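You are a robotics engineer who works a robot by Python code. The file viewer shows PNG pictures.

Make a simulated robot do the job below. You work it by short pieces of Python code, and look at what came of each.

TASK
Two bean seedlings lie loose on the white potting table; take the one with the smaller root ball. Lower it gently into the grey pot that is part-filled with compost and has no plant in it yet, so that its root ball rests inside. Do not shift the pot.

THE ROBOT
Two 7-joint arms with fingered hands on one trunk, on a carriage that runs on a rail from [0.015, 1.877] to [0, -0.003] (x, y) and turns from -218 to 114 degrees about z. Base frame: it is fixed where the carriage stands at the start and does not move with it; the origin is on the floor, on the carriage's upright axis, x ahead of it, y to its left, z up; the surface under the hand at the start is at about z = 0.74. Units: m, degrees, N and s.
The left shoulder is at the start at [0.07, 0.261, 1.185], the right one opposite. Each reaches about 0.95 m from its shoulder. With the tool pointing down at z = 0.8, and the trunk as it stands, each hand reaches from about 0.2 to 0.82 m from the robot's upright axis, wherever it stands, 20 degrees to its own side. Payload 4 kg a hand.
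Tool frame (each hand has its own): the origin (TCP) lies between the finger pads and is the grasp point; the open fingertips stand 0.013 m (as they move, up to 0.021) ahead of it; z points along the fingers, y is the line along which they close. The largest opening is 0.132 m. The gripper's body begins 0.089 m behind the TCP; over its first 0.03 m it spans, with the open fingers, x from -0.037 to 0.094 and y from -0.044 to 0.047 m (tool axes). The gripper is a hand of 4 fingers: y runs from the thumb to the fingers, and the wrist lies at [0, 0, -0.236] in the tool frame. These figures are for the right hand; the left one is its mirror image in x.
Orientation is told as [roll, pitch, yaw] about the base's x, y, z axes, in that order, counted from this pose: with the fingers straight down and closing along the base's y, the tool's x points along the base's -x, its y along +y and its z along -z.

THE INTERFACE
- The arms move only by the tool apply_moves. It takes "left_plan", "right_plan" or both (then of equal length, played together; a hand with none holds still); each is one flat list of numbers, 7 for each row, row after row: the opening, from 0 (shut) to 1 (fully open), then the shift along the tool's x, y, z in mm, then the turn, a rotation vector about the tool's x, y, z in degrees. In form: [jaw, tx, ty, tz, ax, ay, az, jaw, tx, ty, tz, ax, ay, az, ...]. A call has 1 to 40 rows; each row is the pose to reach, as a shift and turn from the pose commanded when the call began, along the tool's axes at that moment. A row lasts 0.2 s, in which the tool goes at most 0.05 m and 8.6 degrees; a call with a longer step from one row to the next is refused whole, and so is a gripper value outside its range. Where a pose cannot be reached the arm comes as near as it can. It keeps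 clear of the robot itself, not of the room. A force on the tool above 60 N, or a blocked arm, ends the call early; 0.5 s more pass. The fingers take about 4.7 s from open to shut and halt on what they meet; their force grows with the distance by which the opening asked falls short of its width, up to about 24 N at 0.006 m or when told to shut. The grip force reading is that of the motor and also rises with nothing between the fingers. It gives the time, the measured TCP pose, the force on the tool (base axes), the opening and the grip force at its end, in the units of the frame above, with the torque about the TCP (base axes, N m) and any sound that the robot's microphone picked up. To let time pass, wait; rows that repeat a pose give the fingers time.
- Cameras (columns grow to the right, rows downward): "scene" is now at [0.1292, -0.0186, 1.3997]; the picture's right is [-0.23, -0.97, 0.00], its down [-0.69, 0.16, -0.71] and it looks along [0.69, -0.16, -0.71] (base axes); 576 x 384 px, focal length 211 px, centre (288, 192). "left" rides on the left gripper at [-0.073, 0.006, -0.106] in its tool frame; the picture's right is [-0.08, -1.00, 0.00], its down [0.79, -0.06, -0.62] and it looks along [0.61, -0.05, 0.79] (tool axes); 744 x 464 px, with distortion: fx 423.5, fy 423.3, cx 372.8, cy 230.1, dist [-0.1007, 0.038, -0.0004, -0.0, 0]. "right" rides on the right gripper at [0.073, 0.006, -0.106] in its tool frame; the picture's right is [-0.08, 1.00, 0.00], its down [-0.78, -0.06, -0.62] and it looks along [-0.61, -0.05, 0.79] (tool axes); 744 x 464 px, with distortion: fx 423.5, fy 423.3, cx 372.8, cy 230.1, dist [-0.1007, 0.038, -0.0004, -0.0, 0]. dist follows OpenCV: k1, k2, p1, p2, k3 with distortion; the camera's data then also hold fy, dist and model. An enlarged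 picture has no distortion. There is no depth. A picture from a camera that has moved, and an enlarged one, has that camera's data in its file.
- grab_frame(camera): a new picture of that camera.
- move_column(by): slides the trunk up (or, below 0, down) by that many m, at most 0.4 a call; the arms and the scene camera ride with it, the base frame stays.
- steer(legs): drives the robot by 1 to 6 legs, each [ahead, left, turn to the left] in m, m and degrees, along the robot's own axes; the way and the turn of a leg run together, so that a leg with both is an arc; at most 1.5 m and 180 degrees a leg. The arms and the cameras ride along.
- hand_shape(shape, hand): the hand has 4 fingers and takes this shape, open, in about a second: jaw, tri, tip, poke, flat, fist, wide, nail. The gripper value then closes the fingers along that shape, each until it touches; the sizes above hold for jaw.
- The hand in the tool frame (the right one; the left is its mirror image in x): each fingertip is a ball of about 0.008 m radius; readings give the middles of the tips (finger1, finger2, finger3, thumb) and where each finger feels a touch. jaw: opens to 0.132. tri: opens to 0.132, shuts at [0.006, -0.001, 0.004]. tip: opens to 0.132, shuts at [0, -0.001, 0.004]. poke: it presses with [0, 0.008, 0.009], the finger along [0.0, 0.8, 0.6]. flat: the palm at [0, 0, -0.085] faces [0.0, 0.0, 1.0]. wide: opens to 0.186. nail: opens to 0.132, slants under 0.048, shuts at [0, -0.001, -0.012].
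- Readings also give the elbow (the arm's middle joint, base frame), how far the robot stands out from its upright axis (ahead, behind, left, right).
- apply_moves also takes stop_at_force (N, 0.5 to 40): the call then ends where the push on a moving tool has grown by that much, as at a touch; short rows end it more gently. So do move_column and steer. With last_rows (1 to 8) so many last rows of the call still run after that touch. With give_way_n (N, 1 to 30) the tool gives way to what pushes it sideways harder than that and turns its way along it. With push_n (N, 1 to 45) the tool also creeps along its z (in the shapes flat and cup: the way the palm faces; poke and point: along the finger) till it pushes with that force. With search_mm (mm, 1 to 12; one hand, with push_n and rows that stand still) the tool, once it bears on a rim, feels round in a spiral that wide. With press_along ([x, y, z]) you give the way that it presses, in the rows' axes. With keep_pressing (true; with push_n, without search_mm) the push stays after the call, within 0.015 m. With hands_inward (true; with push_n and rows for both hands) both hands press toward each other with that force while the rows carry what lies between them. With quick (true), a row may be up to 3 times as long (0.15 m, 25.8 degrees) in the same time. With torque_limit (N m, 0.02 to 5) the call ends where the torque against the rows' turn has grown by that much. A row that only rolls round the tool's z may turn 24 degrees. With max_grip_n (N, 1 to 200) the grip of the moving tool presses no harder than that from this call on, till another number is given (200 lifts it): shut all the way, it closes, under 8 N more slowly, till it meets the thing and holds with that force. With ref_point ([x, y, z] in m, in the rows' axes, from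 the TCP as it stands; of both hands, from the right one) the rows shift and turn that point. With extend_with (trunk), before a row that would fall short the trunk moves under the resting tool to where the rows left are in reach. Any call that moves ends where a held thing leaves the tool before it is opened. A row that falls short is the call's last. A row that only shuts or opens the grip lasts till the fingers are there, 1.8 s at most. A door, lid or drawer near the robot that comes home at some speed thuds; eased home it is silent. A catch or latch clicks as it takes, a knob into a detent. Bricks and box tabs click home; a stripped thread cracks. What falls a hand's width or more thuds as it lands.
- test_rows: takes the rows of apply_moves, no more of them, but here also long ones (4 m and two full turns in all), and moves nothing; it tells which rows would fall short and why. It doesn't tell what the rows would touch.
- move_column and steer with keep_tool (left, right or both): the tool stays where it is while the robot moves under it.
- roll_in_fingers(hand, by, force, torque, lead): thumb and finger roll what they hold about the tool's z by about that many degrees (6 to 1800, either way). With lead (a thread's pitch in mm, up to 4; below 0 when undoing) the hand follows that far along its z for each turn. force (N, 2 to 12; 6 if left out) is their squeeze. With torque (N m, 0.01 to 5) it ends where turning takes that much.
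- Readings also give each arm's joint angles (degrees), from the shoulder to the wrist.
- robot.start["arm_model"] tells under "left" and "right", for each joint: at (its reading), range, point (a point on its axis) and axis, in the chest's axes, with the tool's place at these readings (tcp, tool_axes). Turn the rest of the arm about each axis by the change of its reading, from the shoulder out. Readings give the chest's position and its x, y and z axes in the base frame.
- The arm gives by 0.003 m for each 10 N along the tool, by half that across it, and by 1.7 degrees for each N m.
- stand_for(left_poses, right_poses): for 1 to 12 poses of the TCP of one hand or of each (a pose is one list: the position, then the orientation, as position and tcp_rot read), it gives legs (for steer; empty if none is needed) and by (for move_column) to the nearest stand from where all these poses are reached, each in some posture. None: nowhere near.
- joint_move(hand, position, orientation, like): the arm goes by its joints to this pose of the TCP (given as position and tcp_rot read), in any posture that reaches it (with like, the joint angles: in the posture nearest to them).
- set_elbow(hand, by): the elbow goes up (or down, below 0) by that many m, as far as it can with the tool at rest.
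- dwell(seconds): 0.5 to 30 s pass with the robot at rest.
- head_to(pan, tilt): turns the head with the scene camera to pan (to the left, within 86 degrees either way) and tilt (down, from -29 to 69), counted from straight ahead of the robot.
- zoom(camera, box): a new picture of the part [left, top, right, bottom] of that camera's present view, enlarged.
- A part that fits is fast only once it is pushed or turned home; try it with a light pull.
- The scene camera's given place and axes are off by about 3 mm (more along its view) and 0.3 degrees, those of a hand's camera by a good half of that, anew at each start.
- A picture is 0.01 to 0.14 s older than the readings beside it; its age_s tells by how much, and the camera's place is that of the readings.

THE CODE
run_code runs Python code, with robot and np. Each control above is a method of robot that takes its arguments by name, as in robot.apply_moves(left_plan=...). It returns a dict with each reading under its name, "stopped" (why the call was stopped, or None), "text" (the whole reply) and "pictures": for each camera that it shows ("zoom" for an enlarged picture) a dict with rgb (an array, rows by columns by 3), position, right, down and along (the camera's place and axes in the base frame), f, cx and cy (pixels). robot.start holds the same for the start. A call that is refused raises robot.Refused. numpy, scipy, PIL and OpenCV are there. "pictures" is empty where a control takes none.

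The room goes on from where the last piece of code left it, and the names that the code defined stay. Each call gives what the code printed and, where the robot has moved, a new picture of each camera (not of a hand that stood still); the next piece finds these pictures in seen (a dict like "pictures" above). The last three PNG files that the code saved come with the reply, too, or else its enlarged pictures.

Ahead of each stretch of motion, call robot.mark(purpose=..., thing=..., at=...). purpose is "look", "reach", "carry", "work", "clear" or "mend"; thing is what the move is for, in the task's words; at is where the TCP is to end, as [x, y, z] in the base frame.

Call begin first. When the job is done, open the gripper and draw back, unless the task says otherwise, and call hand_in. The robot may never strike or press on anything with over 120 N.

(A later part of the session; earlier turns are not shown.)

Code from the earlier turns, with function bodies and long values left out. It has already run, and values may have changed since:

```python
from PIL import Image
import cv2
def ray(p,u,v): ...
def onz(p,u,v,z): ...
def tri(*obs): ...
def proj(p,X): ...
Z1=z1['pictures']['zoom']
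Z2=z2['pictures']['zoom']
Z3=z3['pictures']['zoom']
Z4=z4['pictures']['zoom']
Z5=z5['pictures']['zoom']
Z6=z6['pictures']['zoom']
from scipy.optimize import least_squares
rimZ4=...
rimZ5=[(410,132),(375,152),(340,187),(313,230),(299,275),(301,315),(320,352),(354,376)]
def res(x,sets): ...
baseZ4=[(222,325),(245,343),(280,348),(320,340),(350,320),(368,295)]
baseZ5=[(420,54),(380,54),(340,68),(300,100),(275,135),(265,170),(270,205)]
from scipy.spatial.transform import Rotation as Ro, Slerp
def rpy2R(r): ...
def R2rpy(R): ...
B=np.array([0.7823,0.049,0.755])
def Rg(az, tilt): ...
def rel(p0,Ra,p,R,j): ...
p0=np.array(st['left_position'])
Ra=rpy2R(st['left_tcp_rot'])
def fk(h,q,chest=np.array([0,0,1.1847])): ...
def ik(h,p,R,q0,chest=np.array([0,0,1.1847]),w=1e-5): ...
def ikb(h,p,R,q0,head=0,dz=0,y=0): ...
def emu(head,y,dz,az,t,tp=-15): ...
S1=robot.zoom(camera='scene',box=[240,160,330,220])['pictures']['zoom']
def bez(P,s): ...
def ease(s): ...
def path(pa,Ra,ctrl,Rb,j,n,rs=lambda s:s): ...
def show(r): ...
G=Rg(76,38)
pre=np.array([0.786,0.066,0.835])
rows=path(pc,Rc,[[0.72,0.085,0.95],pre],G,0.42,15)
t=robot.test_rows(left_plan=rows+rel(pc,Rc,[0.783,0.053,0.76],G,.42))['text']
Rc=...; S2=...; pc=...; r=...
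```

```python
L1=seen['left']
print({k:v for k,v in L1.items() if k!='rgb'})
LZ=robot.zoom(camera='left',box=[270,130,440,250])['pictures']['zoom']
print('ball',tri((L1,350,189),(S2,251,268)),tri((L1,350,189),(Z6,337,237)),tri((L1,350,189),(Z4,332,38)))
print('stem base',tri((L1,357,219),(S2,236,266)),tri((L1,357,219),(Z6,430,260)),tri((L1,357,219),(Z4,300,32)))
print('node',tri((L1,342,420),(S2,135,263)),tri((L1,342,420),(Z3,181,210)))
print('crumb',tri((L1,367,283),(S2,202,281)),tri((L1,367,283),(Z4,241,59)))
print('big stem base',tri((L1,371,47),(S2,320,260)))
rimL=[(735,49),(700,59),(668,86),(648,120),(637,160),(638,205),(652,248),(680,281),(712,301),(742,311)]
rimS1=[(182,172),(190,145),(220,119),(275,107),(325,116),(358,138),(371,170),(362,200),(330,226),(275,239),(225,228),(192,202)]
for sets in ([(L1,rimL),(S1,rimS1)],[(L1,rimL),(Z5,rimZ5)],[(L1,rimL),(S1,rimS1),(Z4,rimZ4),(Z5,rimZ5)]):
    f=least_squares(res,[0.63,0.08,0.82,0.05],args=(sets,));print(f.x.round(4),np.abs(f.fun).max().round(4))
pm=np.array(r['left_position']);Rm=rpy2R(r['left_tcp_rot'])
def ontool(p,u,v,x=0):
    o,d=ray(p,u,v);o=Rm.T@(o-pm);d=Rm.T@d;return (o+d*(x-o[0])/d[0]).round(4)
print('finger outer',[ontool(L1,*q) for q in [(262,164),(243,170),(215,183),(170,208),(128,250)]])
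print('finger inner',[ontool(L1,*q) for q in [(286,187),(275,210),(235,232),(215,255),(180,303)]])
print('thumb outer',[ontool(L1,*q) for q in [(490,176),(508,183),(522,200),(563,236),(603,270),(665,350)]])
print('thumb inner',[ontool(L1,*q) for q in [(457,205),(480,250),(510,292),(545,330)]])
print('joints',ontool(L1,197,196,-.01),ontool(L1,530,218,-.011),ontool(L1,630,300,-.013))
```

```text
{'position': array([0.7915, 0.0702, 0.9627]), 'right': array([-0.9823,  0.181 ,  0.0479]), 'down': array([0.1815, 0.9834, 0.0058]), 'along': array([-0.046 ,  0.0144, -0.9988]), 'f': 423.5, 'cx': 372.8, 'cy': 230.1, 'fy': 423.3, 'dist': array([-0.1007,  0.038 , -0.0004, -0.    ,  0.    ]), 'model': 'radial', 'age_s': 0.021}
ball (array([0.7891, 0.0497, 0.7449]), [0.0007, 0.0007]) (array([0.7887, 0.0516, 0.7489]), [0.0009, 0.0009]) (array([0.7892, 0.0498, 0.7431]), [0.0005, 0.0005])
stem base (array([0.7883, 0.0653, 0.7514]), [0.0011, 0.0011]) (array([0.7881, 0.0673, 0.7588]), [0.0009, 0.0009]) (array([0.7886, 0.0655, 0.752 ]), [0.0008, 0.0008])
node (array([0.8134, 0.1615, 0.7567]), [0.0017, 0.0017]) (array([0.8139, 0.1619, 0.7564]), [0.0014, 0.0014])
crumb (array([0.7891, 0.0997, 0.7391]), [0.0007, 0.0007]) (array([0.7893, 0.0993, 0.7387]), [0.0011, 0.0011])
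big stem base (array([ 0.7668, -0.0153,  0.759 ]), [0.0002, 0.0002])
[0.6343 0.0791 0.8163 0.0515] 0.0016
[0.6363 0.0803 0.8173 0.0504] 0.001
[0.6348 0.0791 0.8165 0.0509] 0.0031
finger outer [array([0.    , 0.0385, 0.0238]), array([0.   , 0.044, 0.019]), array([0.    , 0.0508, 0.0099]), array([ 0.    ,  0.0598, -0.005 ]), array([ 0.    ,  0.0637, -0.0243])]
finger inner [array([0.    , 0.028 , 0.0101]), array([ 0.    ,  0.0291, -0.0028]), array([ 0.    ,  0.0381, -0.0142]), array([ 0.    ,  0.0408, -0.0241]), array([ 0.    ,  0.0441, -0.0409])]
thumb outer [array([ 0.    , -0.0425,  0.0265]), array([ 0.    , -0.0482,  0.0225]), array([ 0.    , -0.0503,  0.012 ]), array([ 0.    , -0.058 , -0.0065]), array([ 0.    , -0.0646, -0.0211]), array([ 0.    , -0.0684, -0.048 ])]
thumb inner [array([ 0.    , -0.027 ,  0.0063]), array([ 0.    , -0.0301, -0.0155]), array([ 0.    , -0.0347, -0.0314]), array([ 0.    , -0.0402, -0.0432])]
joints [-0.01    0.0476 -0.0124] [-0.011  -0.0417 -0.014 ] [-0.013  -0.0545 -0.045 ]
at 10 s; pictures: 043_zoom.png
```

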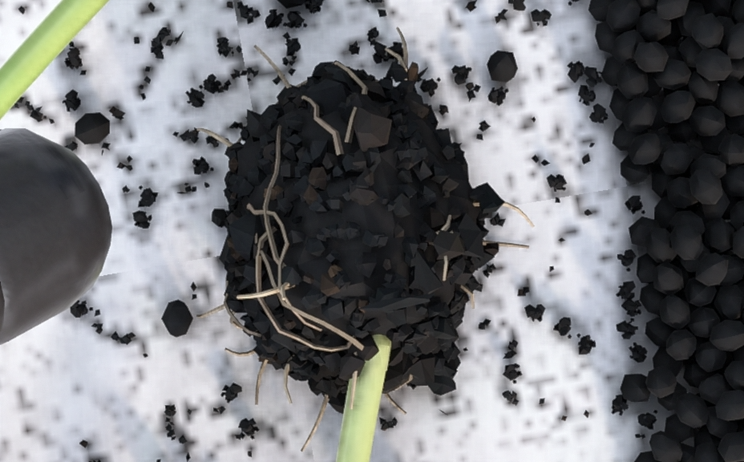

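```python
for a,b in (((177,317),(444,329)),((501,66),(251,137)),((92,129),(205,345))):
    print(tri((LZ,*a),(Z6,*b)))
for z in (0.748,0.753):
    print([onz(LZ,*q,z).round(4) for q in [(224,235),(475,235),(345,65),(345,400),(349,232)]])
baseL=[(610,130),(585,148),(572,172),(572,205),(582,237),(605,254)]
baseS1=[(222,290),(240,305),(275,314),(310,309),(335,291)]
for sets in ([(L1,baseL),(Z5,baseZ5)],[(L1,baseL),(S1,baseS1),(Z4,baseZ4),(Z5,baseZ5)]):
    f=least_squares(res,[0.63,0.08,0.74,0.035],args=(sets,));print(f.x.round(4),np.abs(f.fun).max().round(4))
# check scene camera against known fingertips
S3=robot.zoom(camera='scene',box=[255,135,315,180])['pictures']['zoom']
im=S3['rgb'].copy();im2=L1['rgb'].copy()
for t in r['left_fingertips']:
    X=pm+Rm@np.array(t)
    for P_,I in ((S3,im),(L1,im2)):
        u=proj(P_,X);rad=0.008*P_['f']/((X-P_['position'])@P_['along'])
        cv2.circle(I,tuple(int(round(k)) for k in u),int(rad),(255,0,0),1)
Image.fromarray(im).save('a.png');Image.fromarray(im2).save('b.png')
```

```text
(array([0.8075, 0.0656, 0.7647]), [0.0083, 0.0083])
(array([0.7652, 0.0322, 0.7427]), [0.0004, 0.0004])
(array([0.8213, 0.031 , 0.7436]), [0.0001, 0.0001])
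[array([0.8063, 0.0485, 0.748 ]), array([0.7735, 0.0544, 0.748 ]), array([0.7864, 0.0291, 0.748 ]), array([0.7945, 0.0729, 0.748 ]), array([0.7899, 0.051 , 0.748 ])]
[array([0.8059, 0.049 , 0.753 ]), array([0.7739, 0.0548, 0.753 ]), array([0.7866, 0.0301, 0.753 ]), array([0.7944, 0.0728, 0.753 ]), array([0.79  , 0.0515, 0.753 ])]
[0.6356 0.0814 0.7443 0.0378] 0.002
[0.6346 0.0802 0.7392 0.0363] 0.0038
at 10 s; pictures: a.png, b.png
```

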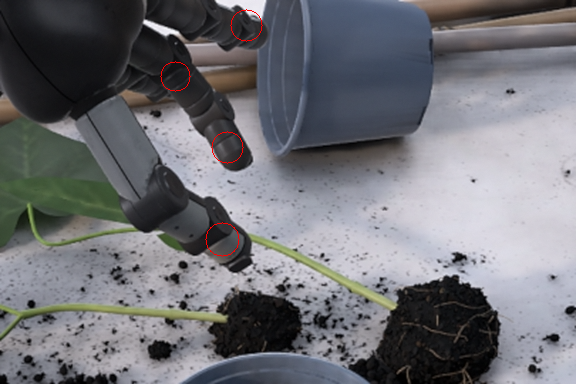

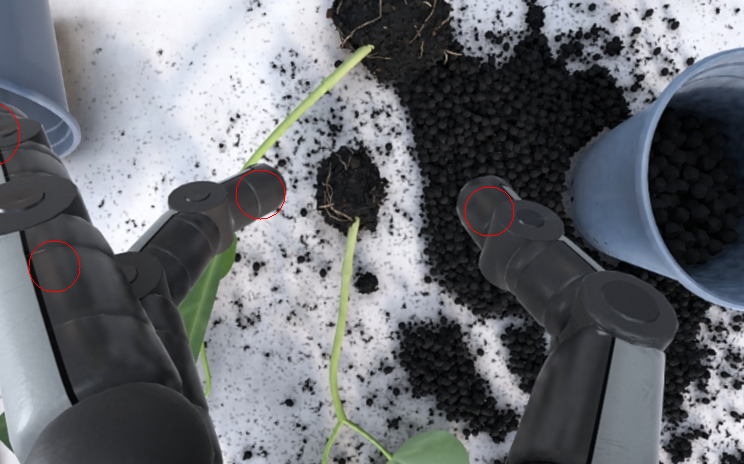

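```python
LA=robot.zoom(camera='left',box=[60,130,460,400])['pictures']['zoom']
SA=robot.zoom(camera='scene',box=[240,138,300,178])['pictures']['zoom']
Image.fromarray(LA['rgb']).save('a.png');Image.fromarray(SA['rgb']).save('b.png')
Image.fromarray(Z2['rgb'][150:440,280:520]).resize((720,870),Image.LANCZOS).save('c.png')
```

```text
at 10 s; pictures: a.png, b.png, c.png
```

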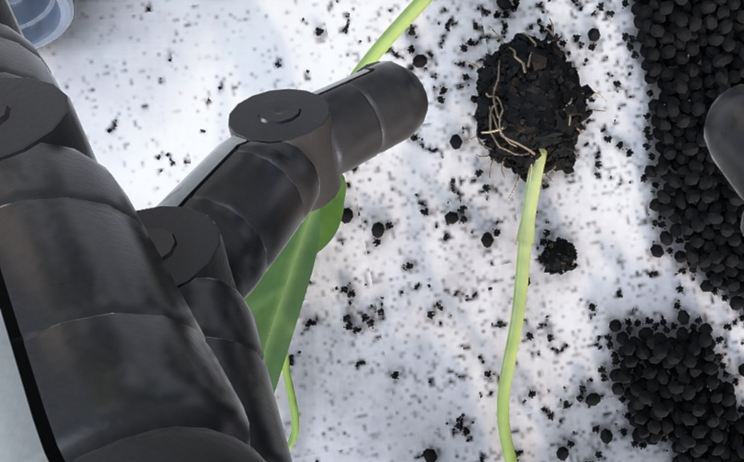

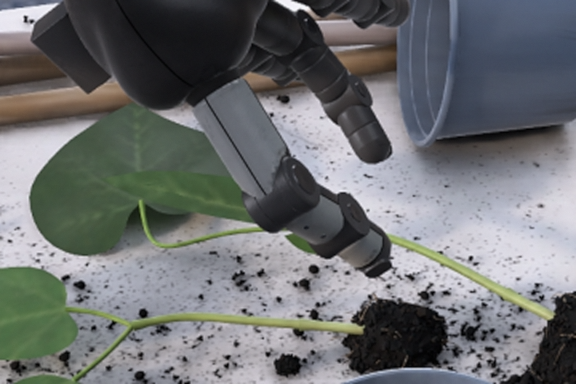

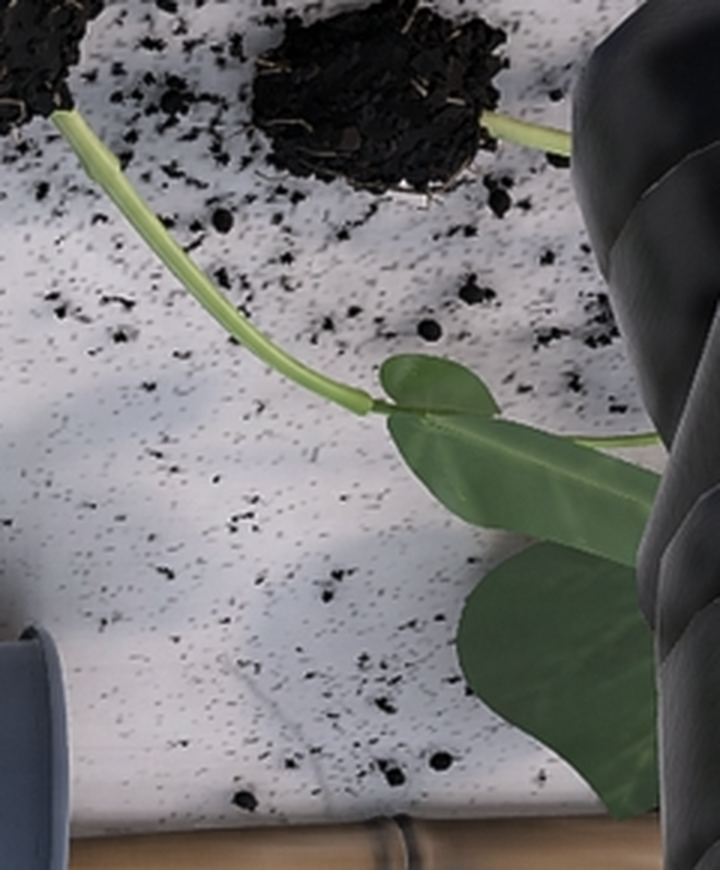

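```python
c2=lambda u,v:(Z2,280+u/3,150+v/3)
print('leaf tip',tri((SA,110,184),(Z3,180,113)))
print('petiole bend',tri((SA,160,246),(LA,291,440)),tri((Z3,217,154),(LA,291,440)))
print('leaf base',tri(c2(428,413),(Z3,315,148)))
print('leaf far edge',tri(c2(470,522),(Z3,301,121)))
print('lobe',tri(c2(405,354),(LA,347,190)))
# stem: nearest pair of rays
for q in [(430,0),(395,28),(360,65)]:
    best=min((tri((LA,*q),c2(*(np.array(a)*(1-s)+np.array(b)*s))) for a,b in [((110,175),(200,285)),((200,285),(270,353)),((270,353),(365,404))] for s in np.linspace(0,1,30)),key=lambda t:t[1][0]);print(best)
for q in [(318,250),(298,320),(275,385)]:
    best=min((tri((LA,*q),(Z3,*(np.array(a)*(1-s)+np.array(b)*s))) for a,b in [((315,148),(280,146)),((280,146),(200,124)),((200,124),(180,113))] for s in np.linspace(0,1,30)),key=lambda t:t[1][0]);print('edge',best)
```

```text
leaf tip (array([0.8977, 0.1582, 0.7724]), [0.0019, 0.0019])
petiole bend (array([0.8825, 0.1405, 0.743 ]), [0.0008, 0.0008]) (array([0.8827, 0.1402, 0.7429]), [0.0011, 0.0011])
leaf base (array([0.8448, 0.0639, 0.7707]), [0.0029, 0.0029])
leaf far edge (array([0.8615, 0.0706, 0.7837]), [0.0027, 0.0027])
lobe (array([0.8483, 0.0667, 0.7548]), [0.0003, 0.0003])
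(array([0.8145, 0.0126, 0.7445]), [0.0, 0.0])
(array([0.8247, 0.0226, 0.7571]), [0.0003, 0.0003])
(array([0.8398, 0.0291, 0.7422]), [0.0007, 0.0007])
edge (array([0.8579, 0.0826, 0.7605]), [0.0001, 0.0001])
edge (array([0.8669, 0.1013, 0.7616]), [0.0002, 0.0002])
edge (array([0.8756, 0.1183, 0.7642]), [0.0002, 0.0002])
at 10 s; pictures: none, as the robot has not moved
```

```python
up=min((tri(c2(635,565),(Z3,*(np.array(a)*(1-s)+np.array(b)*s))) for a,b in [((301,121),(230,110)),((230,110),(180,113))] for s in np.linspace(0,1,30)),key=lambda t:abs(t[1][0]-0.0025));print(up)
ob=[[(0.848,0.067,0.755),(0.858,0.083,0.76),(0.876,0.118,0.764),(0.898,0.158,0.775)],[(0.85,0.058,0.77),(0.865,0.071,0.781),(0.882,0.108,0.782),(0.898,0.158,0.775)],[(0.767,-0.015,0.763),(0.824,0.024,0.76),(0.836,0.034,0.762),(0.848,0.054,0.764)]]
OB=np.array([np.array(a)*(1-s)+np.array(b)*s for l in ob for a,b in zip(l[:-1],l[1:]) for s in np.linspace(0,1,12)])
seg=lambda *l:np.array([np.array(a)*(1-s)+np.array(b)*s for a,b in zip(l[:-1],l[1:]) for s in np.linspace(0,1,15)])
F3=seg((0.0225,0.03,-0.085),(0.0225,0.101,-0.01));F2=seg((0,0.029,0.005),(0,0.043,-0.012),(0,0.052,-0.042))
Bc=np.array([0.790,0.0515,0.7555]);sdir=np.array([np.cos(np.radians(79)),np.sin(np.radians(79)),0]);T=Bc+0.006*sdir
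def Rl(az,t,lean):
    s=np.array([np.cos(np.radians(az)),np.sin(np.radians(az)),0])
    return Ro.from_rotvec(-s*np.radians(lean)).as_matrix()@Rg(az,t)
for az in (76,71):
  for t in (38,32,26):
    for lean in (0,6,10):
        R=Rl(az,t,lean);p=T-R@[0,-.001,.0045]
        c=[np.linalg.norm((p+F@R.T)[:,None]-OB[None],axis=2).min()-0.011 for F in (F3,F2)]
        q,e,_=ikb('left',p,R,r['left_joint angles'],-45,-.08,.256)
        print(az,t,lean,np.round(c,4),q[6].round(0),round(e,4))
```

```text
(array([0.8694, 0.1006, 0.7895]), [0.0026, 0.0026])
76 38 0 [-0.0079  0.0006] -167.0 0.0
76 38 6 [-0.0069  0.0043] -166.0 0.0
76 38 10 [-0.0047  0.0066] -166.0 0.0
76 32 0 [-0.0084  0.0014] -162.0 0.0
76 32 6 [-0.0047  0.0052] -160.0 0.0
76 32 10 [-0.0009  0.0075] -159.0 0.0
76 26 0 [-0.0045  0.0016] -158.0 0.0
76 26 6 [-0.0009  0.0054] -155.0 0.0
76 26 10 [0.0018 0.0077] -153.0 0.0
71 38 0 [-0.0088 -0.0002] -171.0 0.0031
71 38 6 [-0.0057  0.0037] -171.0 0.0021
71 38 10 [-0.0024  0.0062] -171.0 0.0023
71 32 0 [-0.0052  0.0002] -169.0 0.0
71 32 6 [-0.0015  0.0041] -167.0 0.0
71 32 10 [0.0009 0.0065] -167.0 0.0
71 26 0 [-0.0023  0.0005] -164.0 0.0
71 26 6 [0.0014 0.0044] -162.0 0.0
71 26 10 [0.0045 0.0068] -160.0 0.0
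at 10 s; pictures: none, as the robot has not moved
```

```python
G=Rl(73,28,10);T=Bc+0.0055*sdir+[0,0,0.0007];pg=T-G@[0,-.001,.0045]
rows=path(pc,Rc,[pg+[0,0.002,0.04],pg],G,0.345,11,rs=lambda s:s*1.3)
t=robot.test_rows(left_plan=rows)['text'];print(t,pg)
if t.startswith('every'):
    robot.mark(purpose='reach',thing='bean seedling with the smaller root ball',at=list(pg))
    r=robot.apply_moves(left_plan=rows);show(r);pc=pg;Rc=G
    S4=robot.zoom(camera='scene',box=[240,140,312,188])['pictures']['zoom']
```

```text
every row is in reach
left fingertips at the last pose, as now bent (base frame): [[0.879, 0.016, 0.798], [0.825, 0.047, 0.763], [0.895, 0.054, 0.777], [0.757, 0.068, 0.751]] [0.79194909 0.05883305 0.76028655]
stopped None
clock 12.4
left_position [0.793, 0.0591, 0.7615]
left_tcp_rot [11.1, -27.5, -112.2]
left_ft_force [0.6, -0.7, 0.9]
left_torque [0.0, -0.01, 0.0]
left_width 0.0451
left_gripper_force 0.1
left_fingertips [[-0.023, 0.1023, -0.0131], [-0.0002, 0.0308, 0.0053], [0.0226, 0.103, -0.0134], [0.0005, -0.0318, 0.0043]]
left_joint angles [60.6, 54.0, -65.1, 59.5, -82.9, 60.8, -159.0]
chest position [0.0023, 0.2571, 1.1046]
["left joints allow a turn about the tool's z of: [10.0, -330.0]"]
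at 12 s; pictures: scene, left, 049_zoom.png
```

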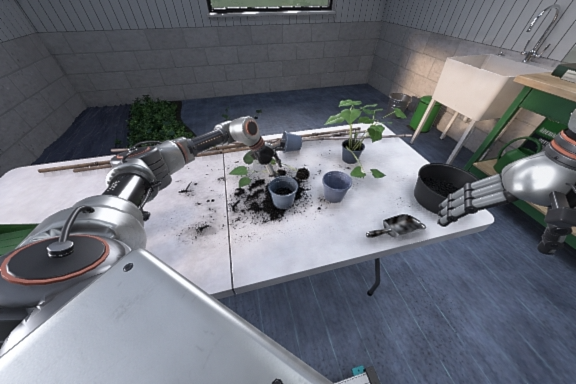

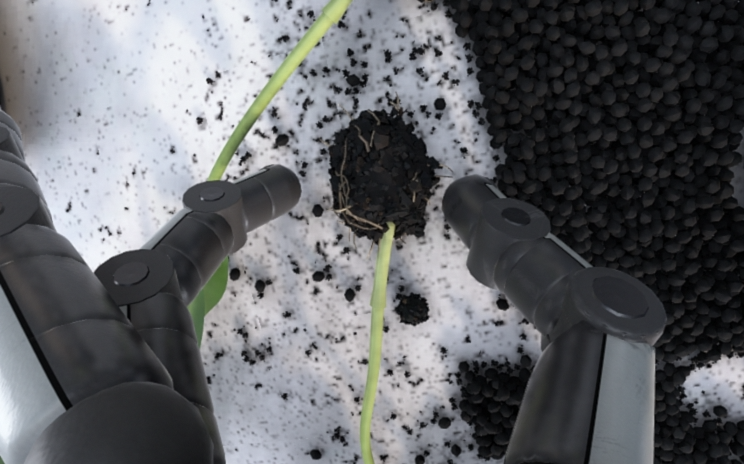

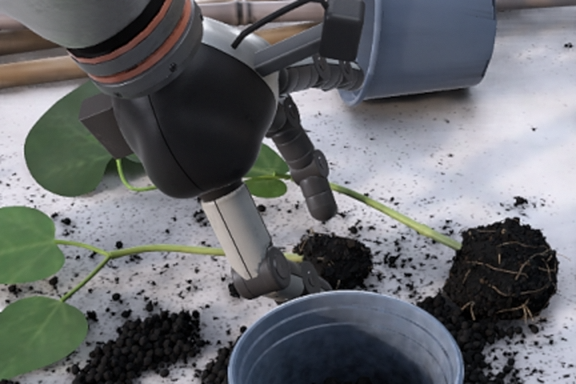

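```python
L2=seen['left'];pm=np.array(r['left_position']);Rm=rpy2R(r['left_tcp_rot'])
b,e=tri((L1,350,189),(L2,382,177));print(b,e,Rm.T@(b-pm))
b,e=tri((L1,357,219),(L2,390,225));print('stem base',b,e,Rm.T@(b-pm))
print('crumbs',tri((LZ,177,317),(L2,318,210)),tri((LZ,501,66),(L2,440,104)),tri((LZ,92,129),(L2,282,140)))
for z in (.752,.755):
    b=onz(L2,382,177,z);print(b,Rm.T@(b-pm))
print([ (pm+Rm@np.array(t)).round(4) for t in r['left_fingertips']])
LB=robot.zoom(camera='left',box=[250,90,510,270])['pictures']['zoom']
```

```text
[0.7892 0.0507 0.7482] [0.0, 0.0] [-0.00203087 -0.00342825  0.01568479]
stem base [0.7889 0.0662 0.7561] [0.0004, 0.0004] [ 0.00695026 -0.00683303  0.00117628]
crumbs (array([0.8152, 0.0574, 0.7412]), [0.0003, 0.0003]) (array([0.7654, 0.0315, 0.7416]), [0.0003, 0.0003]) (array([0.8216, 0.0304, 0.7427]), [0.0003, 0.0003])
[0.78880151 0.05059854 0.752     ] [-0.00400239 -0.00312549  0.01242434]
[0.78843197 0.05055238 0.755     ] [-0.00554939 -0.00294802  0.00983321]
[array([0.8816, 0.0171, 0.801 ]), array([0.822 , 0.0474, 0.7622]), array([0.8975, 0.0545, 0.7803]), array([0.7632, 0.0666, 0.7521])]
at 15 s; pictures: 051_zoom.png
```

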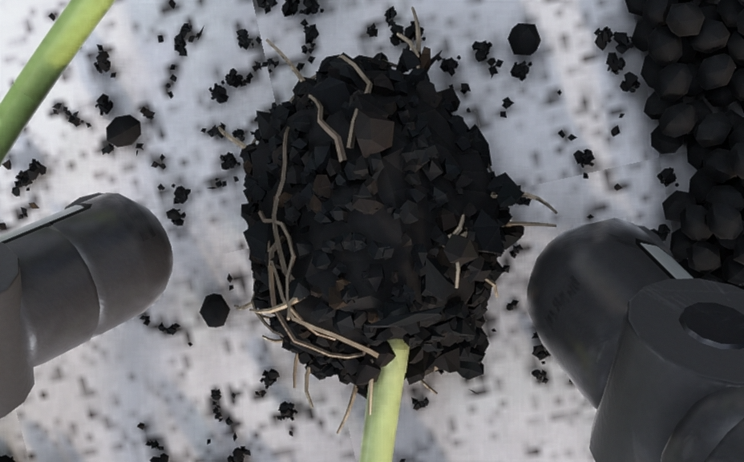

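```python
for n,a,b in (('chip',(372,130),(374,135)),('rootend',(340,153),(343,159)),('root2',(352,107),(354,111)),('root3',(362,348),(378,356)),('stem',(381,337),(399,342)),('rootR',(444,280),(457,287)),('tipR',(527,246),(555,225)),('rootL',(237,297),(257,312)),('knot',(285,287),(294,301)),('rootL top',(279,126),(287,128)),('brown',(318,178),(319,190))):
    print(n,tri((LZ,*a),(LB,*b)))
g=(255*(LB['rgb']/255.)**0.5).astype('uint8');Image.fromarray(g).save('a.png')
g=(255*(LZ['rgb']/255.)**0.5).astype('uint8');Image.fromarray(g).save('b.png')
```

```text
chip (array([0.7852, 0.0405, 0.7648]), [0.0003, 0.0003])
rootend (array([0.7895, 0.0422, 0.7628]), [0.0003, 0.0003])
root2 (array([0.787 , 0.0372, 0.7637]), [0.0002, 0.0002])
root3 (array([0.7913, 0.0664, 0.7584]), [0.0003, 0.0003])
stem (array([0.7886, 0.0655, 0.7564]), [0.0003, 0.0003])
rootR (array([0.7797, 0.0599, 0.7607]), [0.0004, 0.0004])
tipR (array([0.7662, 0.0563, 0.7389]), [0.0004, 0.0004])
rootL (array([0.8053, 0.0576, 0.7583]), [0.0001, 0.0001])
knot (array([0.7993, 0.0573, 0.7622]), [0.0004, 0.0004])
rootL top (array([0.7964, 0.0366, 0.7563]), [0.0003, 0.0003])
brown (array([0.7927, 0.0451, 0.7652]), [0.0003, 0.0003])
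at 15 s; pictures: a.png, b.png
```

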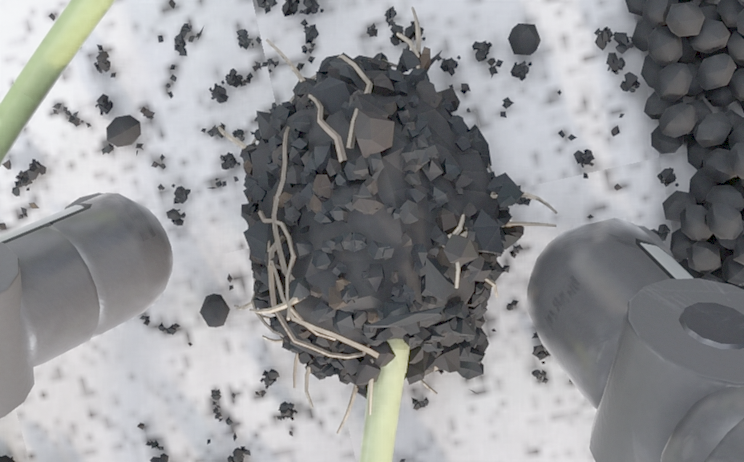

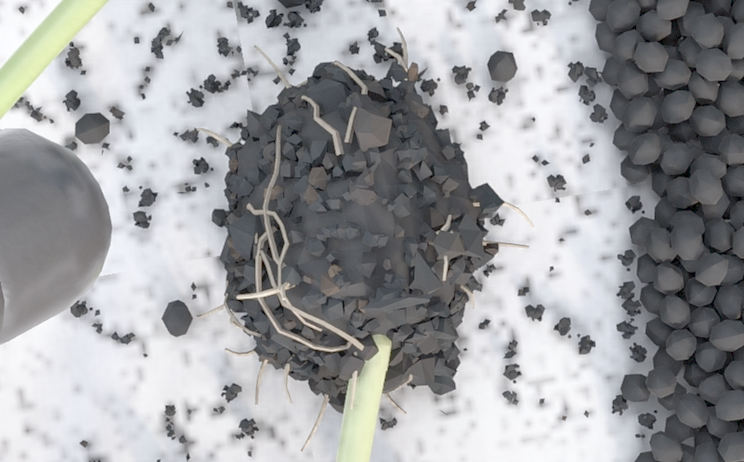

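```python
pg2=pc+np.array([-0.0026,-0.002,-0.0036])
rows=path(pc,Rc,[pg2],Rc,0.28,3)
rows+=[float(v) for v in rel(pc,Rc,pg2,Rc,0.0)]
robot.mark(purpose='reach',thing='bean seedling with the smaller root ball',at=list(pg2))
r=robot.apply_moves(left_plan=rows,max_grip_n=4);show(r);pc=pg2
print(r['text'])
LC=robot.zoom(camera='left',box=[250,90,510,270])['pictures']['zoom']
```

```text
stopped None
clock 16.3
left_position [0.7901, 0.0573, 0.7592]
left_tcp_rot [11.1, -27.5, -112.2]
left_ft_force [-1.4, 0.3, 3.3]
left_torque [0.07, 0.06, 0.0]
left_width 0.0283
left_gripper_force 4.3
left_fingertips [[-0.0228, 0.088, -0.0022], [-0.0005, 0.0202, 0.0035], [0.0235, 0.0895, -0.0015], [0.0002, -0.022, 0.0038]]
left_joint angles [60.4, 53.8, -65.2, 59.5, -83.0, 60.5, -158.8]
chest position [0.0017, 0.2573, 1.1046]
['left_touch: [-, [0.0, 0.0136, 0.0075], -, [0.0021, -0.0211, 0.0109]]', "left joints allow a turn about the tool's z of: [10.0, -330.0]"]
clock: 16.3
left_position: [0.7901, 0.0573, 0.7592]
left_tcp_rot: [11.1, -27.5, -112.2]
left_ft_force: [-1.4, 0.3, 3.3]
left_torque: [0.07, 0.06, 0.0]
left_width: 0.0283
left_gripper_force: 4.3
left_shape: tip
left_fingertips: [[-0.0228, 0.088, -0.0022], [-0.0005, 0.0202, 0.0035], [0.0235, 0.0895, -0.0015], [0.0002, -0.022, 0.0038]]
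left_touch: [-, [0.0, 0.0136, 0.0075], -, [0.0021, -0.0211, 0.0109]]
left_joint angles: [60.4, 53.8, -65.2, 59.5, -83.0, 60.5, -158.8]
left_elbow: [0.5926, 0.4366, 0.9954]
right_position: [0.2315, -0.2044, 1.0144]
right_tcp_rot: [0.0, 0.0, -44.9]
right_ft_force: [0.5, -1.3, 0.2]
right_torque: [-0.05, -0.02, 0.01]
right_width: 0.1319
right_gripper_force: 0.1
right_shape: jaw
right_fingertips: [[0.0229, 0.0742, 0.0048], [0.0003, 0.0744, 0.0054], [-0.0239, 0.0744, 0.0045], [-0.0002, -0.0747, 0.0049]]
right_joint angles: [101.4, 39.7, -77.0, 122.2, 108.6, -102.1, -4.5]
right_elbow: [-0.0712, -0.3412, 1.1711]
left joints allow a turn about the tool's z of: [10.0, -330.0]
trunk travel left (down, up): [-0.582, 0.358]
robot x, y, heading: [0.004, 0.2567, -45.1]
stands out: [0.796, 1.37, 1.393, 0.548]
chest position: [0.0017, 0.2573, 1.1046]
chest axes: [[0.7079, -0.7063, 0.0005], [0.7063, 0.7079, 0.0003], [-0.0006, 0.0002, 1.0]]
head pan, tilt: [30.0, 45.0]
at 16 s; pictures: scene, left, 053_zoom.png
```

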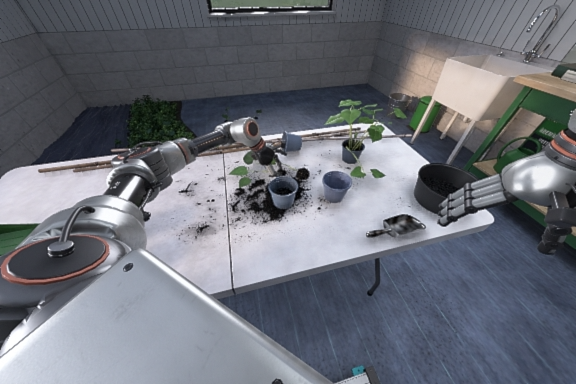

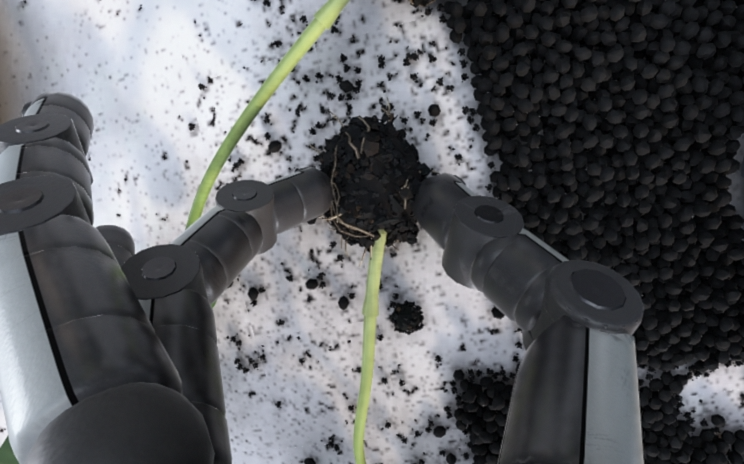

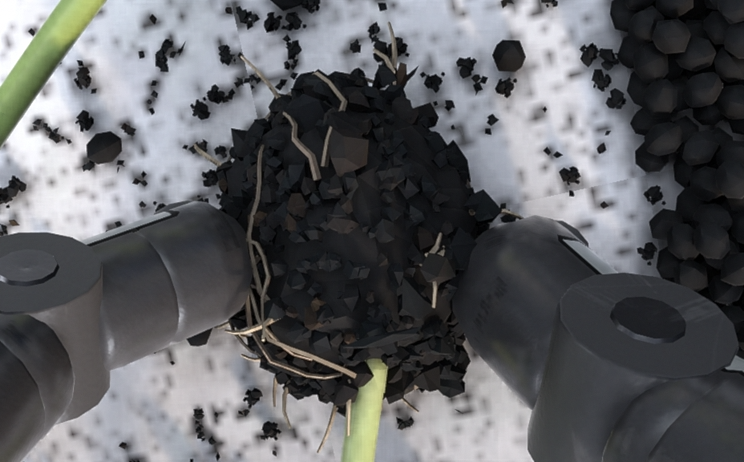

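```python
pl=pc+np.array([0,0.002,0.05])
robot.mark(purpose='carry',thing='bean seedling with the smaller root ball',at=list(pl))
r=robot.apply_moves(left_plan=path(pc,Rc,[pl],Rc,0.0,6));show(r);pc=pl
S5=robot.zoom(camera='scene',box=[220,125,330,205])['pictures']['zoom']
LD=robot.zoom(camera='left',box=[250,90,510,270])['pictures']['zoom']
```

```text
stopped None
clock 18.0
left_position [0.7896, 0.0594, 0.8071]
left_tcp_rot [11.4, -27.4, -112.3]
left_ft_force [-0.2, -0.3, -0.4]
left_torque [0.01, -0.01, -0.02]
left_width 0.0263
left_gripper_force 3.0
left_fingertips [[-0.0225, 0.0901, -0.0031], [-0.0001, 0.0196, 0.005], [0.0236, 0.0905, -0.003], [0.0002, -0.022, 0.0038]]
left_joint angles [64.5, 55.8, -64.7, 63.1, -84.0, 64.8, -155.1]
chest position [0.0024, 0.2571, 1.1046]
['left_touch: [-, [0.0005, 0.0145, 0.0071], -, [0.0003, -0.0145, 0.0063]]', "left joints allow a turn about the tool's z of: [10.0, -330.0]"]
at 18 s; pictures: scene, left, 056_zoom.png, 057_zoom.png
```

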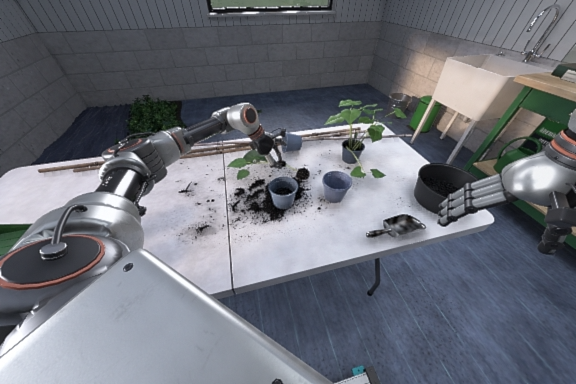

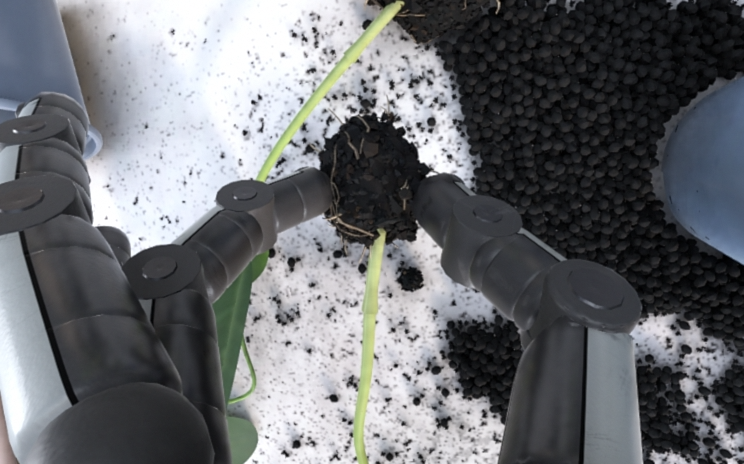

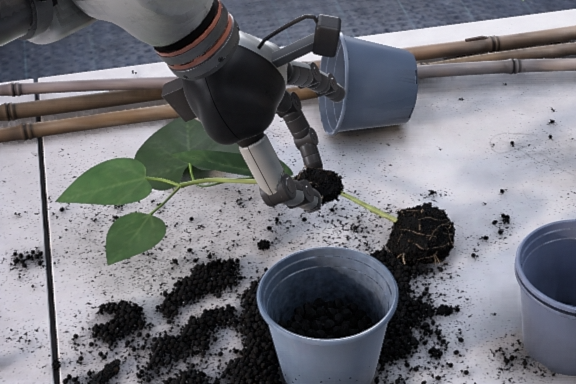

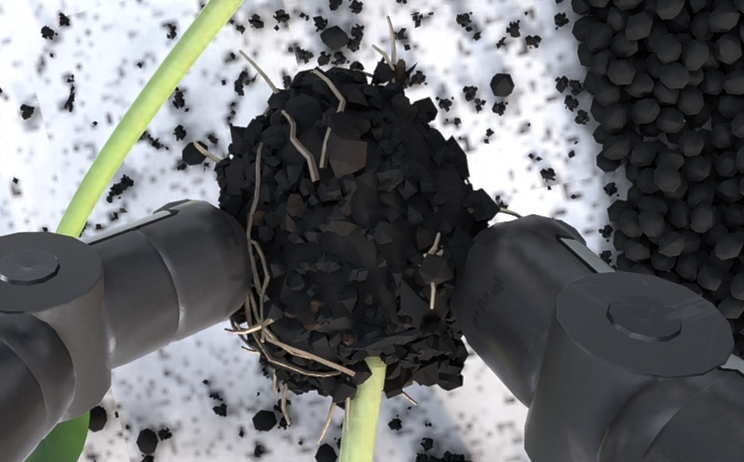

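```python
R_0=robot.start['pictures']['right']
e1=[(382,145),(392,115),(415,98),(440,94),(470,106),(486,130),(486,155),(470,180),(435,193),(400,182)]
e2=[(393,220),(405,192),(445,178),(485,190),(499,218),(485,246),(445,262),(408,249)]
f=least_squares(res,[0.62,-0.09,0.82,0.05],args=([(R_0,e1),(Z1,e2)],));print(f.x.round(4));EP=f.x
PC=np.array([0.636,0.080])
for az in (60,70,80,95):
    for t in (-20,-25,-30):
        R=Rg(az,t);p=np.r_[PC,0.805];cam=p+R@[-0.094,0.006,-0.089]
        q,e,_=ikb('left',p+[0,0,.06],R,r['left_joint angles'],-45,-.08,.256)
        print(az,t,cam.round(3),np.hypot(*(cam[:2]-EP[:2])).round(3),q.round(0),round(e,4),robot.test_rows(left_plan=rel(pc,Rc,p+[0,0,.06],R,0)+rel(pc,Rc,p,R,0))['text'].split('\n')[0][:130])
```

```text
[ 0.6111 -0.1127  0.8214  0.0532]
60 -20 [ 0.582 -0.026  0.856] 0.092 [  85.   42.  -84.   83. -105.  109. -126.] 0.0 every row is in reach
60 -25 [ 0.58  -0.029  0.846] 0.089 [  87.   40.  -86.   82. -107.  112. -126.] 0.0 every row is in reach
60 -30 [ 0.578 -0.032  0.835] 0.087 [  89.   37.  -90.   80. -108.  114. -125.] 0.0 every row is in reach
70 -20 [ 0.601 -0.034  0.856] 0.08 [  85.   41.  -83.   80. -104.  111. -118.] 0.0 every row is in reach
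70 -25 [ 0.6   -0.037  0.846] 0.076 [  86.   39.  -86.   78. -105.  114. -118.] 0.0 every row is in reach
70 -30 [ 0.599 -0.04   0.835] 0.073 [  90.   36.  -93.   75. -103.  114. -118.] 0.0 every row is in reach
80 -20 [ 0.621 -0.038  0.856] 0.075 [  85.   41.  -83.   77. -101.  112. -111.] 0.0 every row is in reach
80 -25 [ 0.621 -0.042  0.846] 0.071 [  87.   38.  -87.   74. -102.  114. -111.] 0.0 every row is in reach
80 -30 [ 0.62  -0.045  0.835] 0.068 [  90.   35.  -95.   71.  -98.  114. -111.] 0.0 every row is in reach
95 -20 [ 0.652 -0.038  0.856] 0.085 [ 84.  40. -82.  73. -98. 112. -99.] 0.0 every row is in reach
95 -25 [ 0.653 -0.042  0.846] 0.082 [  87.   37.  -88.   68.  -96.  114. -100.] 0.0 every row is in reach
95 -30 [ 0.653 -0.045  0.835] 0.08 [  91.   34.  -97.   64.  -92.  114. -101.] 0.0 every row is in reach
at 22 s; pictures: scene
```

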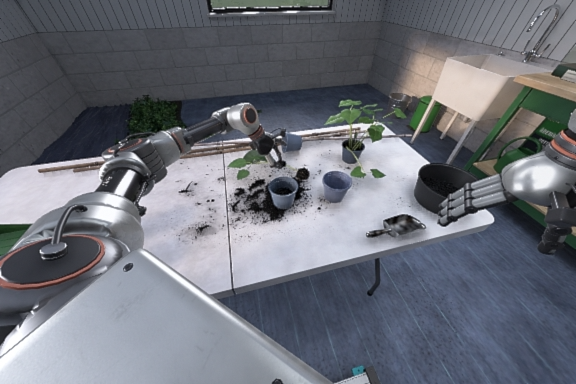

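```python
RP=Rg(65,-22);pp=np.array([0.6355,0.082,0.858])
rows=path(pc,Rc,[[0.785,0.062,0.89],[0.65,0.08,0.905],pp],RP,0.0,17)
t=robot.test_rows(left_plan=rows)['text'];print(t)
if t.startswith('every'):
    robot.mark(purpose='carry',thing='bean seedling with the smaller root ball',at=list(pp))
    r=robot.apply_moves(left_plan=rows);show(r);pc=pp;Rc=RP
    S6=robot.zoom(camera='scene',box=[205,100,370,210])['pictures']['zoom']
```

```text
every row is in reach
left fingertips at the last pose, as now bent (base frame): [[0.708, 0.024, 0.853], [0.654, 0.075, 0.854], [0.726, 0.063, 0.87], [0.616, 0.092, 0.856]]
stopped None
clock 27.7
left_position [0.6355, 0.0829, 0.8582]
left_tcp_rot [-0.1, 22.1, -114.8]
left_ft_force [-0.7, 0.0, 0.2]
left_torque [-0.06, -0.02, -0.02]
left_width 0.0247
left_gripper_force 3.1
left_fingertips [[-0.0225, 0.0901, -0.0031], [-0.0001, 0.0196, 0.005], [0.0236, 0.0905, -0.003], [0.0002, -0.022, 0.0038]]
left_joint angles [91.0, 40.7, -94.5, 81.4, -99.6, 105.7, -120.3]
chest position [0.001, 0.2556, 1.1063]
['left_touch: [-, [0.0003, 0.0143, 0.0068], -, [0.0, -0.0142, 0.0068]]', "left joints allow a turn about the tool's z of: [50.0, -290.0]"]
at 28 s; pictures: scene, left, 074_zoom.png
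```

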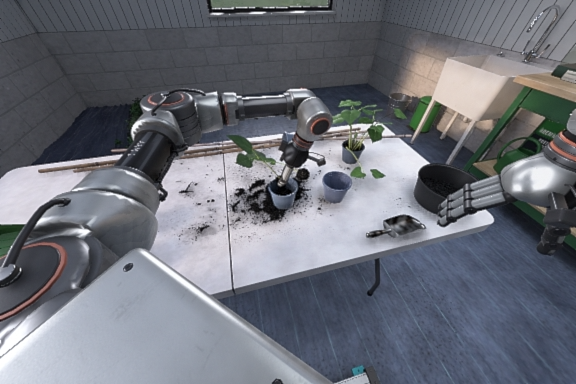

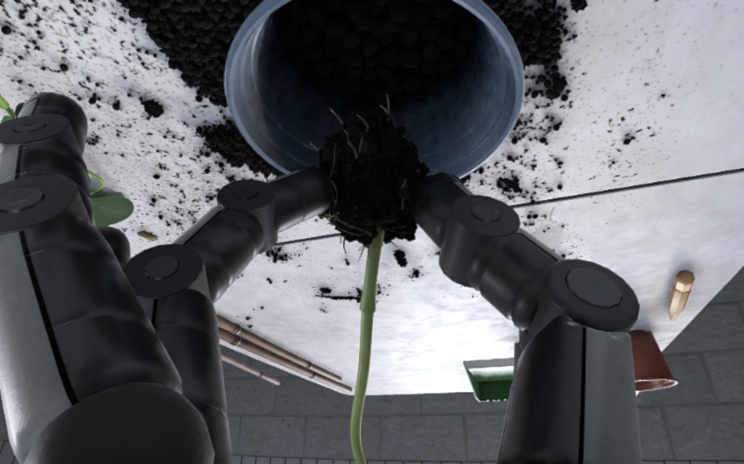

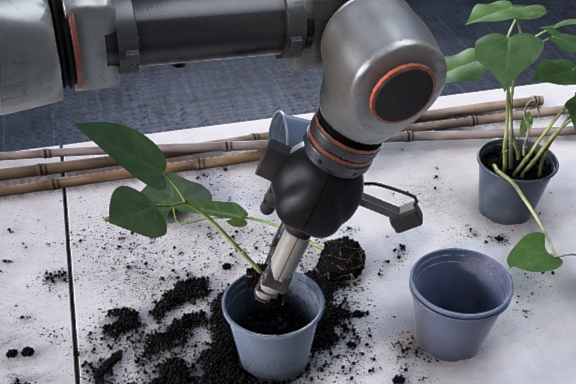

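```python
L3=seen['left'];pm=np.array(r['left_position']);Rm=rpy2R(r['left_tcp_rot'])
LE=robot.zoom(camera='left',box=[130,0,650,324])['pictures']['zoom']
g=(255*(LE['rgb']/255.)**0.5).astype('uint8');Image.fromarray(g).resize((g.shape[1]*2,g.shape[0]*2),Image.LANCZOS).save('a.png')
g=(255*(L1['rgb'][30:330,544:744]/255.)**0.5).astype('uint8');Image.fromarray(g).resize((600,900),Image.LANCZOS).save('b.png')
rim3=[(262,3),(240,32),(226,65),(224,90),(232,120),(252,150),(280,173),(460,180),(490,158),(513,127),(524,92),(520,55),(504,25),(482,1)]
f=least_squares(res,[0.63,0.08,0.82,0.05],args=([(L3,rim3),(L1,rimL)],));print(f.x.round(4),np.round(f.fun,4))
f=least_squares(res,[0.63,0.08,0.82,0.05],args=([(L3,rim3),(L1,rimL),(Z5,rimZ5)],));print(f.x.round(4),np.abs(f.fun).max())
```

```text
[0.6363 0.0814 0.8204 0.0514] [-0.0011 -0.0019 -0.0016 -0.0012 -0.0007  0.0002  0.0011  0.0017  0.0006
 -0.0002 -0.0001  0.     -0.      0.0002 -0.0001  0.0012  0.0013  0.0013
  0.0016  0.0016  0.0012 -0.0007 -0.0021 -0.0022]
[0.6358 0.0814 0.8198 0.0517] 0.002213059528639101
at 30 s; pictures: a.png, b.png
```

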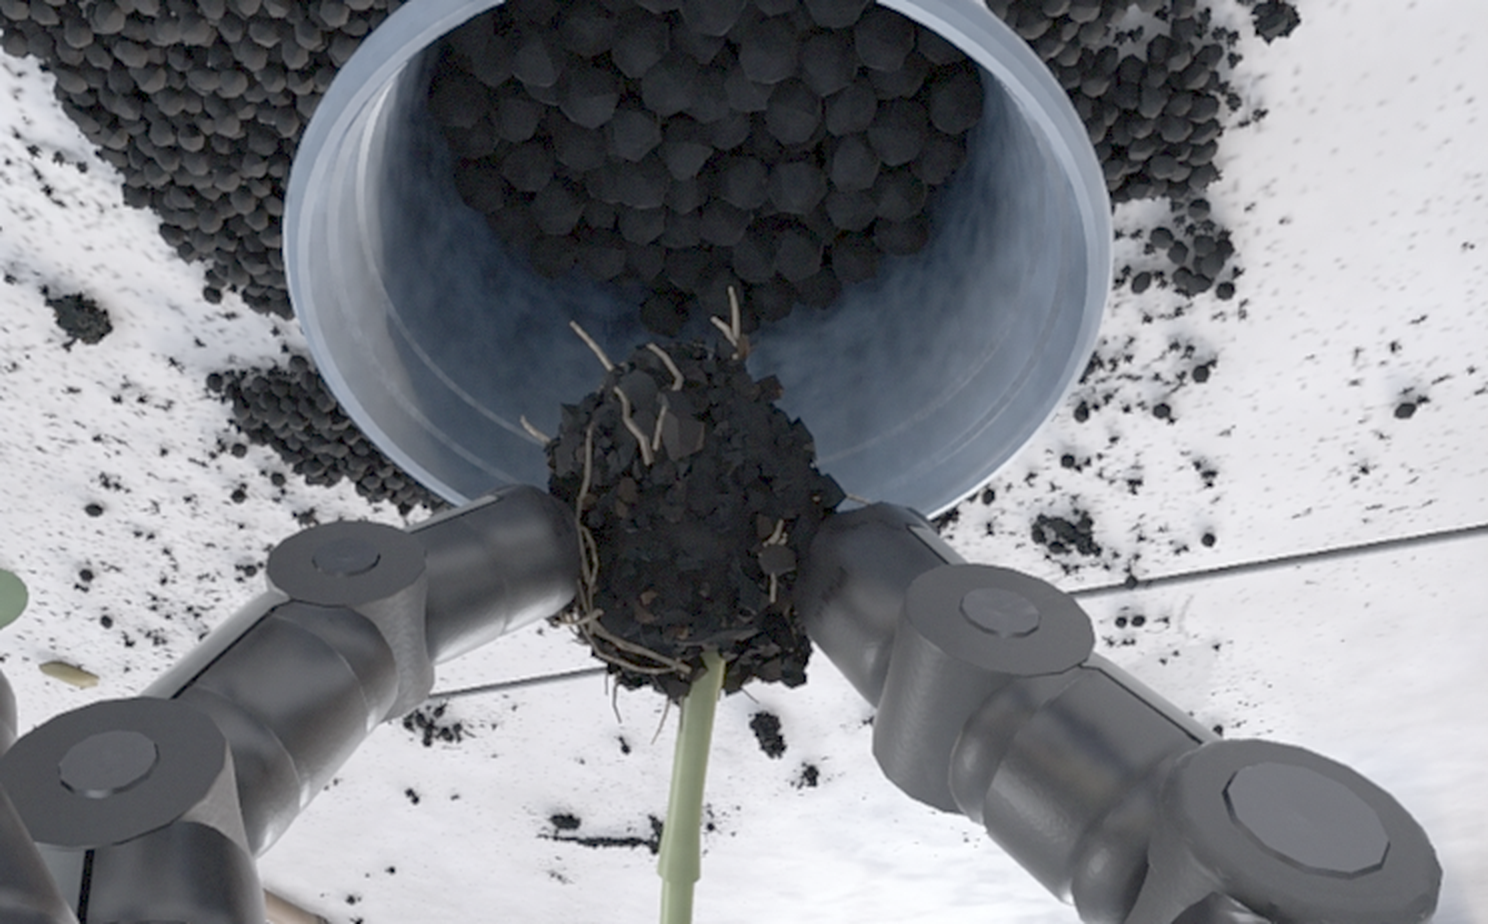

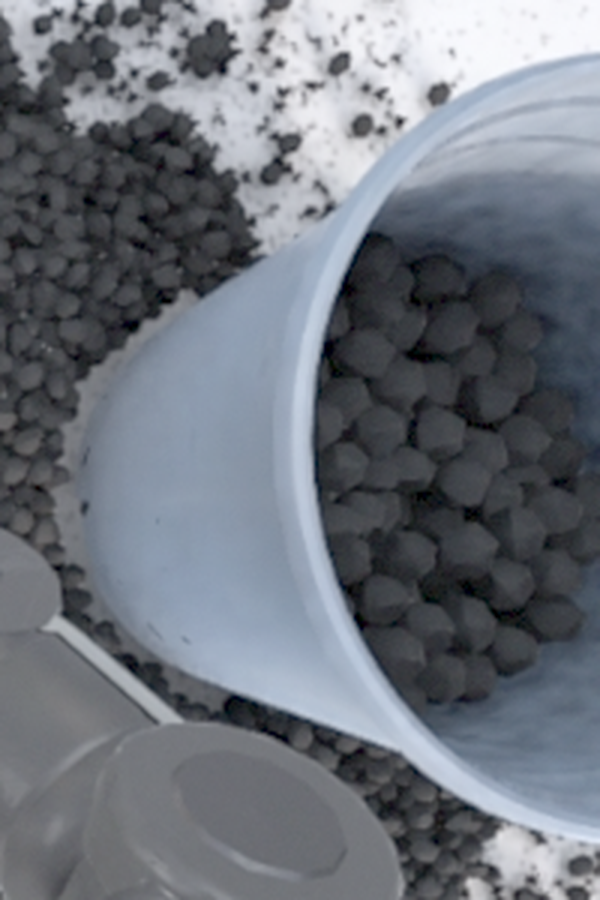

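```python
h=lambda l:[(u/2,v/2) for u,v in l]
PC=np.array([0.636,0.0814])
ce=h([(428,100),(458,185),(500,240),(545,275),(640,295),(790,315),(875,275),(925,240),(965,165),(985,90)])
cb=[(544+u/3,30+v/3) for u,v in [(390,238),(460,262),(520,290),(570,400),(590,470),(580,625),(535,660),(490,695)]]
for z in (0.765,0.77,0.775,0.78):
    print(z,'wall',round(0.0355+(z-.74)/.08*.011,4),[np.hypot(*(onz(LE,u,v,z)[:2]-PC)).round(3).item() for u,v in ce],[np.hypot(*(onz(L1,u,v,z)[:2]-PC)).round(3).item() for u,v in cb])
print('inner rim',[np.hypot(*(onz(LE,u,v,.821)[:2]-PC)).round(4).item() for u,v in h([(300,250),(1092,250),(283,245),(1112,250),(380,90),(1030,90)])])
print('rim sides in tool',[(Rm.T@(onz(LE,u,v,.821)-pm)).round(4) for u,v in h([(303,270),(1090,280)])])
print('finger joints',ontool(LE,346/2,560/2,-.0105),ontool(LE,108/2,765/2,-.012),'disc edges',ontool(LE,268/2,565/2,-.010),ontool(LE,426/2,560/2,-.010),ontool(LE,226/2,760/2,-.011))
print('thumb joints',ontool(LE,1000/2,612/2,-.0115),ontool(LE,1305/2,815/2,-.013),'edges',ontool(LE,1094/2,635/2,-.011),ontool(LE,1440/2,880/2,-.0125))
print('ball bottom',ontool(LE,690/2,345/2,-0.015),ontool(LE,690/2,345/2,-0.02))
```

```text
0.765 wall 0.0389 [0.043, 0.046, 0.048, 0.049, 0.045, 0.051, 0.05, 0.05, 0.046, 0.043] [0.044, 0.045, 0.048, 0.045, 0.046, 0.049, 0.045, 0.044]
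0.77 wall 0.0396 [0.042, 0.043, 0.044, 0.045, 0.041, 0.047, 0.046, 0.046, 0.043, 0.042] [0.042, 0.041, 0.044, 0.04, 0.041, 0.045, 0.042, 0.041]
0.775 wall 0.0403 [0.04, 0.04, 0.041, 0.041, 0.036, 0.042, 0.042, 0.043, 0.041, 0.041] [0.04, 0.039, 0.04, 0.035, 0.036, 0.041, 0.038, 0.038]
0.78 wall 0.041 [0.039, 0.038, 0.037, 0.037, 0.032, 0.037, 0.038, 0.04, 0.04, 0.04] [0.039, 0.036, 0.036, 0.03, 0.031, 0.036, 0.035, 0.036]
inner rim [0.0482, 0.0488, 0.0501, 0.051, 0.0466, 0.0491]
rim sides in tool [array([-0.0216,  0.0486,  0.0313]), array([-0.0285, -0.0453,  0.0286])]
finger joints [-0.0105  0.034  -0.0136] [-0.012   0.0439 -0.0445] disc edges [-0.01    0.0412 -0.0146] [-0.01    0.0267 -0.012 ] [-0.011   0.0362 -0.0423]
thumb joints [-0.0115 -0.0289 -0.0168] [-0.013  -0.0468 -0.0438] edges [-0.011  -0.0377 -0.019 ] [-0.0125 -0.0549 -0.0494]
ball bottom [-0.015   0.0013  0.0331] [-0.02    0.0017  0.0212]
at 30 s; pictures: none, as the robot has not moved
```

```python
pd=np.array([0.6368,0.0863,0.803])
robot.mark(purpose='carry',thing='bean seedling into the part-filled grey pot',at=list(pd))
rows=[]
for s in np.linspace(0,1,12)[1:]: rows+=[float(v) for v in rel(pc,Rc,pc+(pd-pc)*s,Rc,0.0)]
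r=robot.apply_moves(left_plan=rows,stop_at_force=2.0);show(r)
pc=pd if not r['stopped'] else np.array(r['left_position'])
S7=robot.zoom(camera='scene',box=[235,150,335,217])['pictures']['zoom']
L4=robot.grab_frame(camera='left')['pictures']['left']
Image.fromarray(S7['rgb']).save('a.png')
Image.fromarray((255*(L4['rgb']/255.)**0.5).astype('uint8')).save('b.png')
```

```text
stopped stopped in row 11 (left hand): the force on the tool changed by as much as was asked; the commanded pose now lies on the row's line, as far along as the tool got
clock 33.1
left_position [0.6351, 0.0864, 0.8048]
left_tcp_rot [-0.1, 22.1, -114.8]
left_ft_force [-0.5, -0.1, 3.0]
left_torque [-0.01, -0.01, 0.03]
left_width 0.024
left_gripper_force 2.7
left_fingertips [[-0.0225, 0.0901, -0.0031], [-0.0001, 0.0196, 0.005], [0.0236, 0.0905, -0.003], [0.0002, -0.022, 0.0038]]
left_joint angles [88.7, 40.2, -99.9, 80.4, -99.9, 98.6, -119.4]
chest position [0.0023, 0.2558, 1.1076]
['left_touch: [-, [0.0, 0.0137, 0.0084], -, [-0.0006, -0.014, 0.0072]]', "left joints allow a turn about the tool's z of: [50.0, -290.0]", "stopped in row 11 (left hand): the force on the tool changed by as much as was asked; the commanded pose now lies on the row's line, as far along as the tool got"]
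at 33 s; pictures: scene, left, a.png, b.png
```

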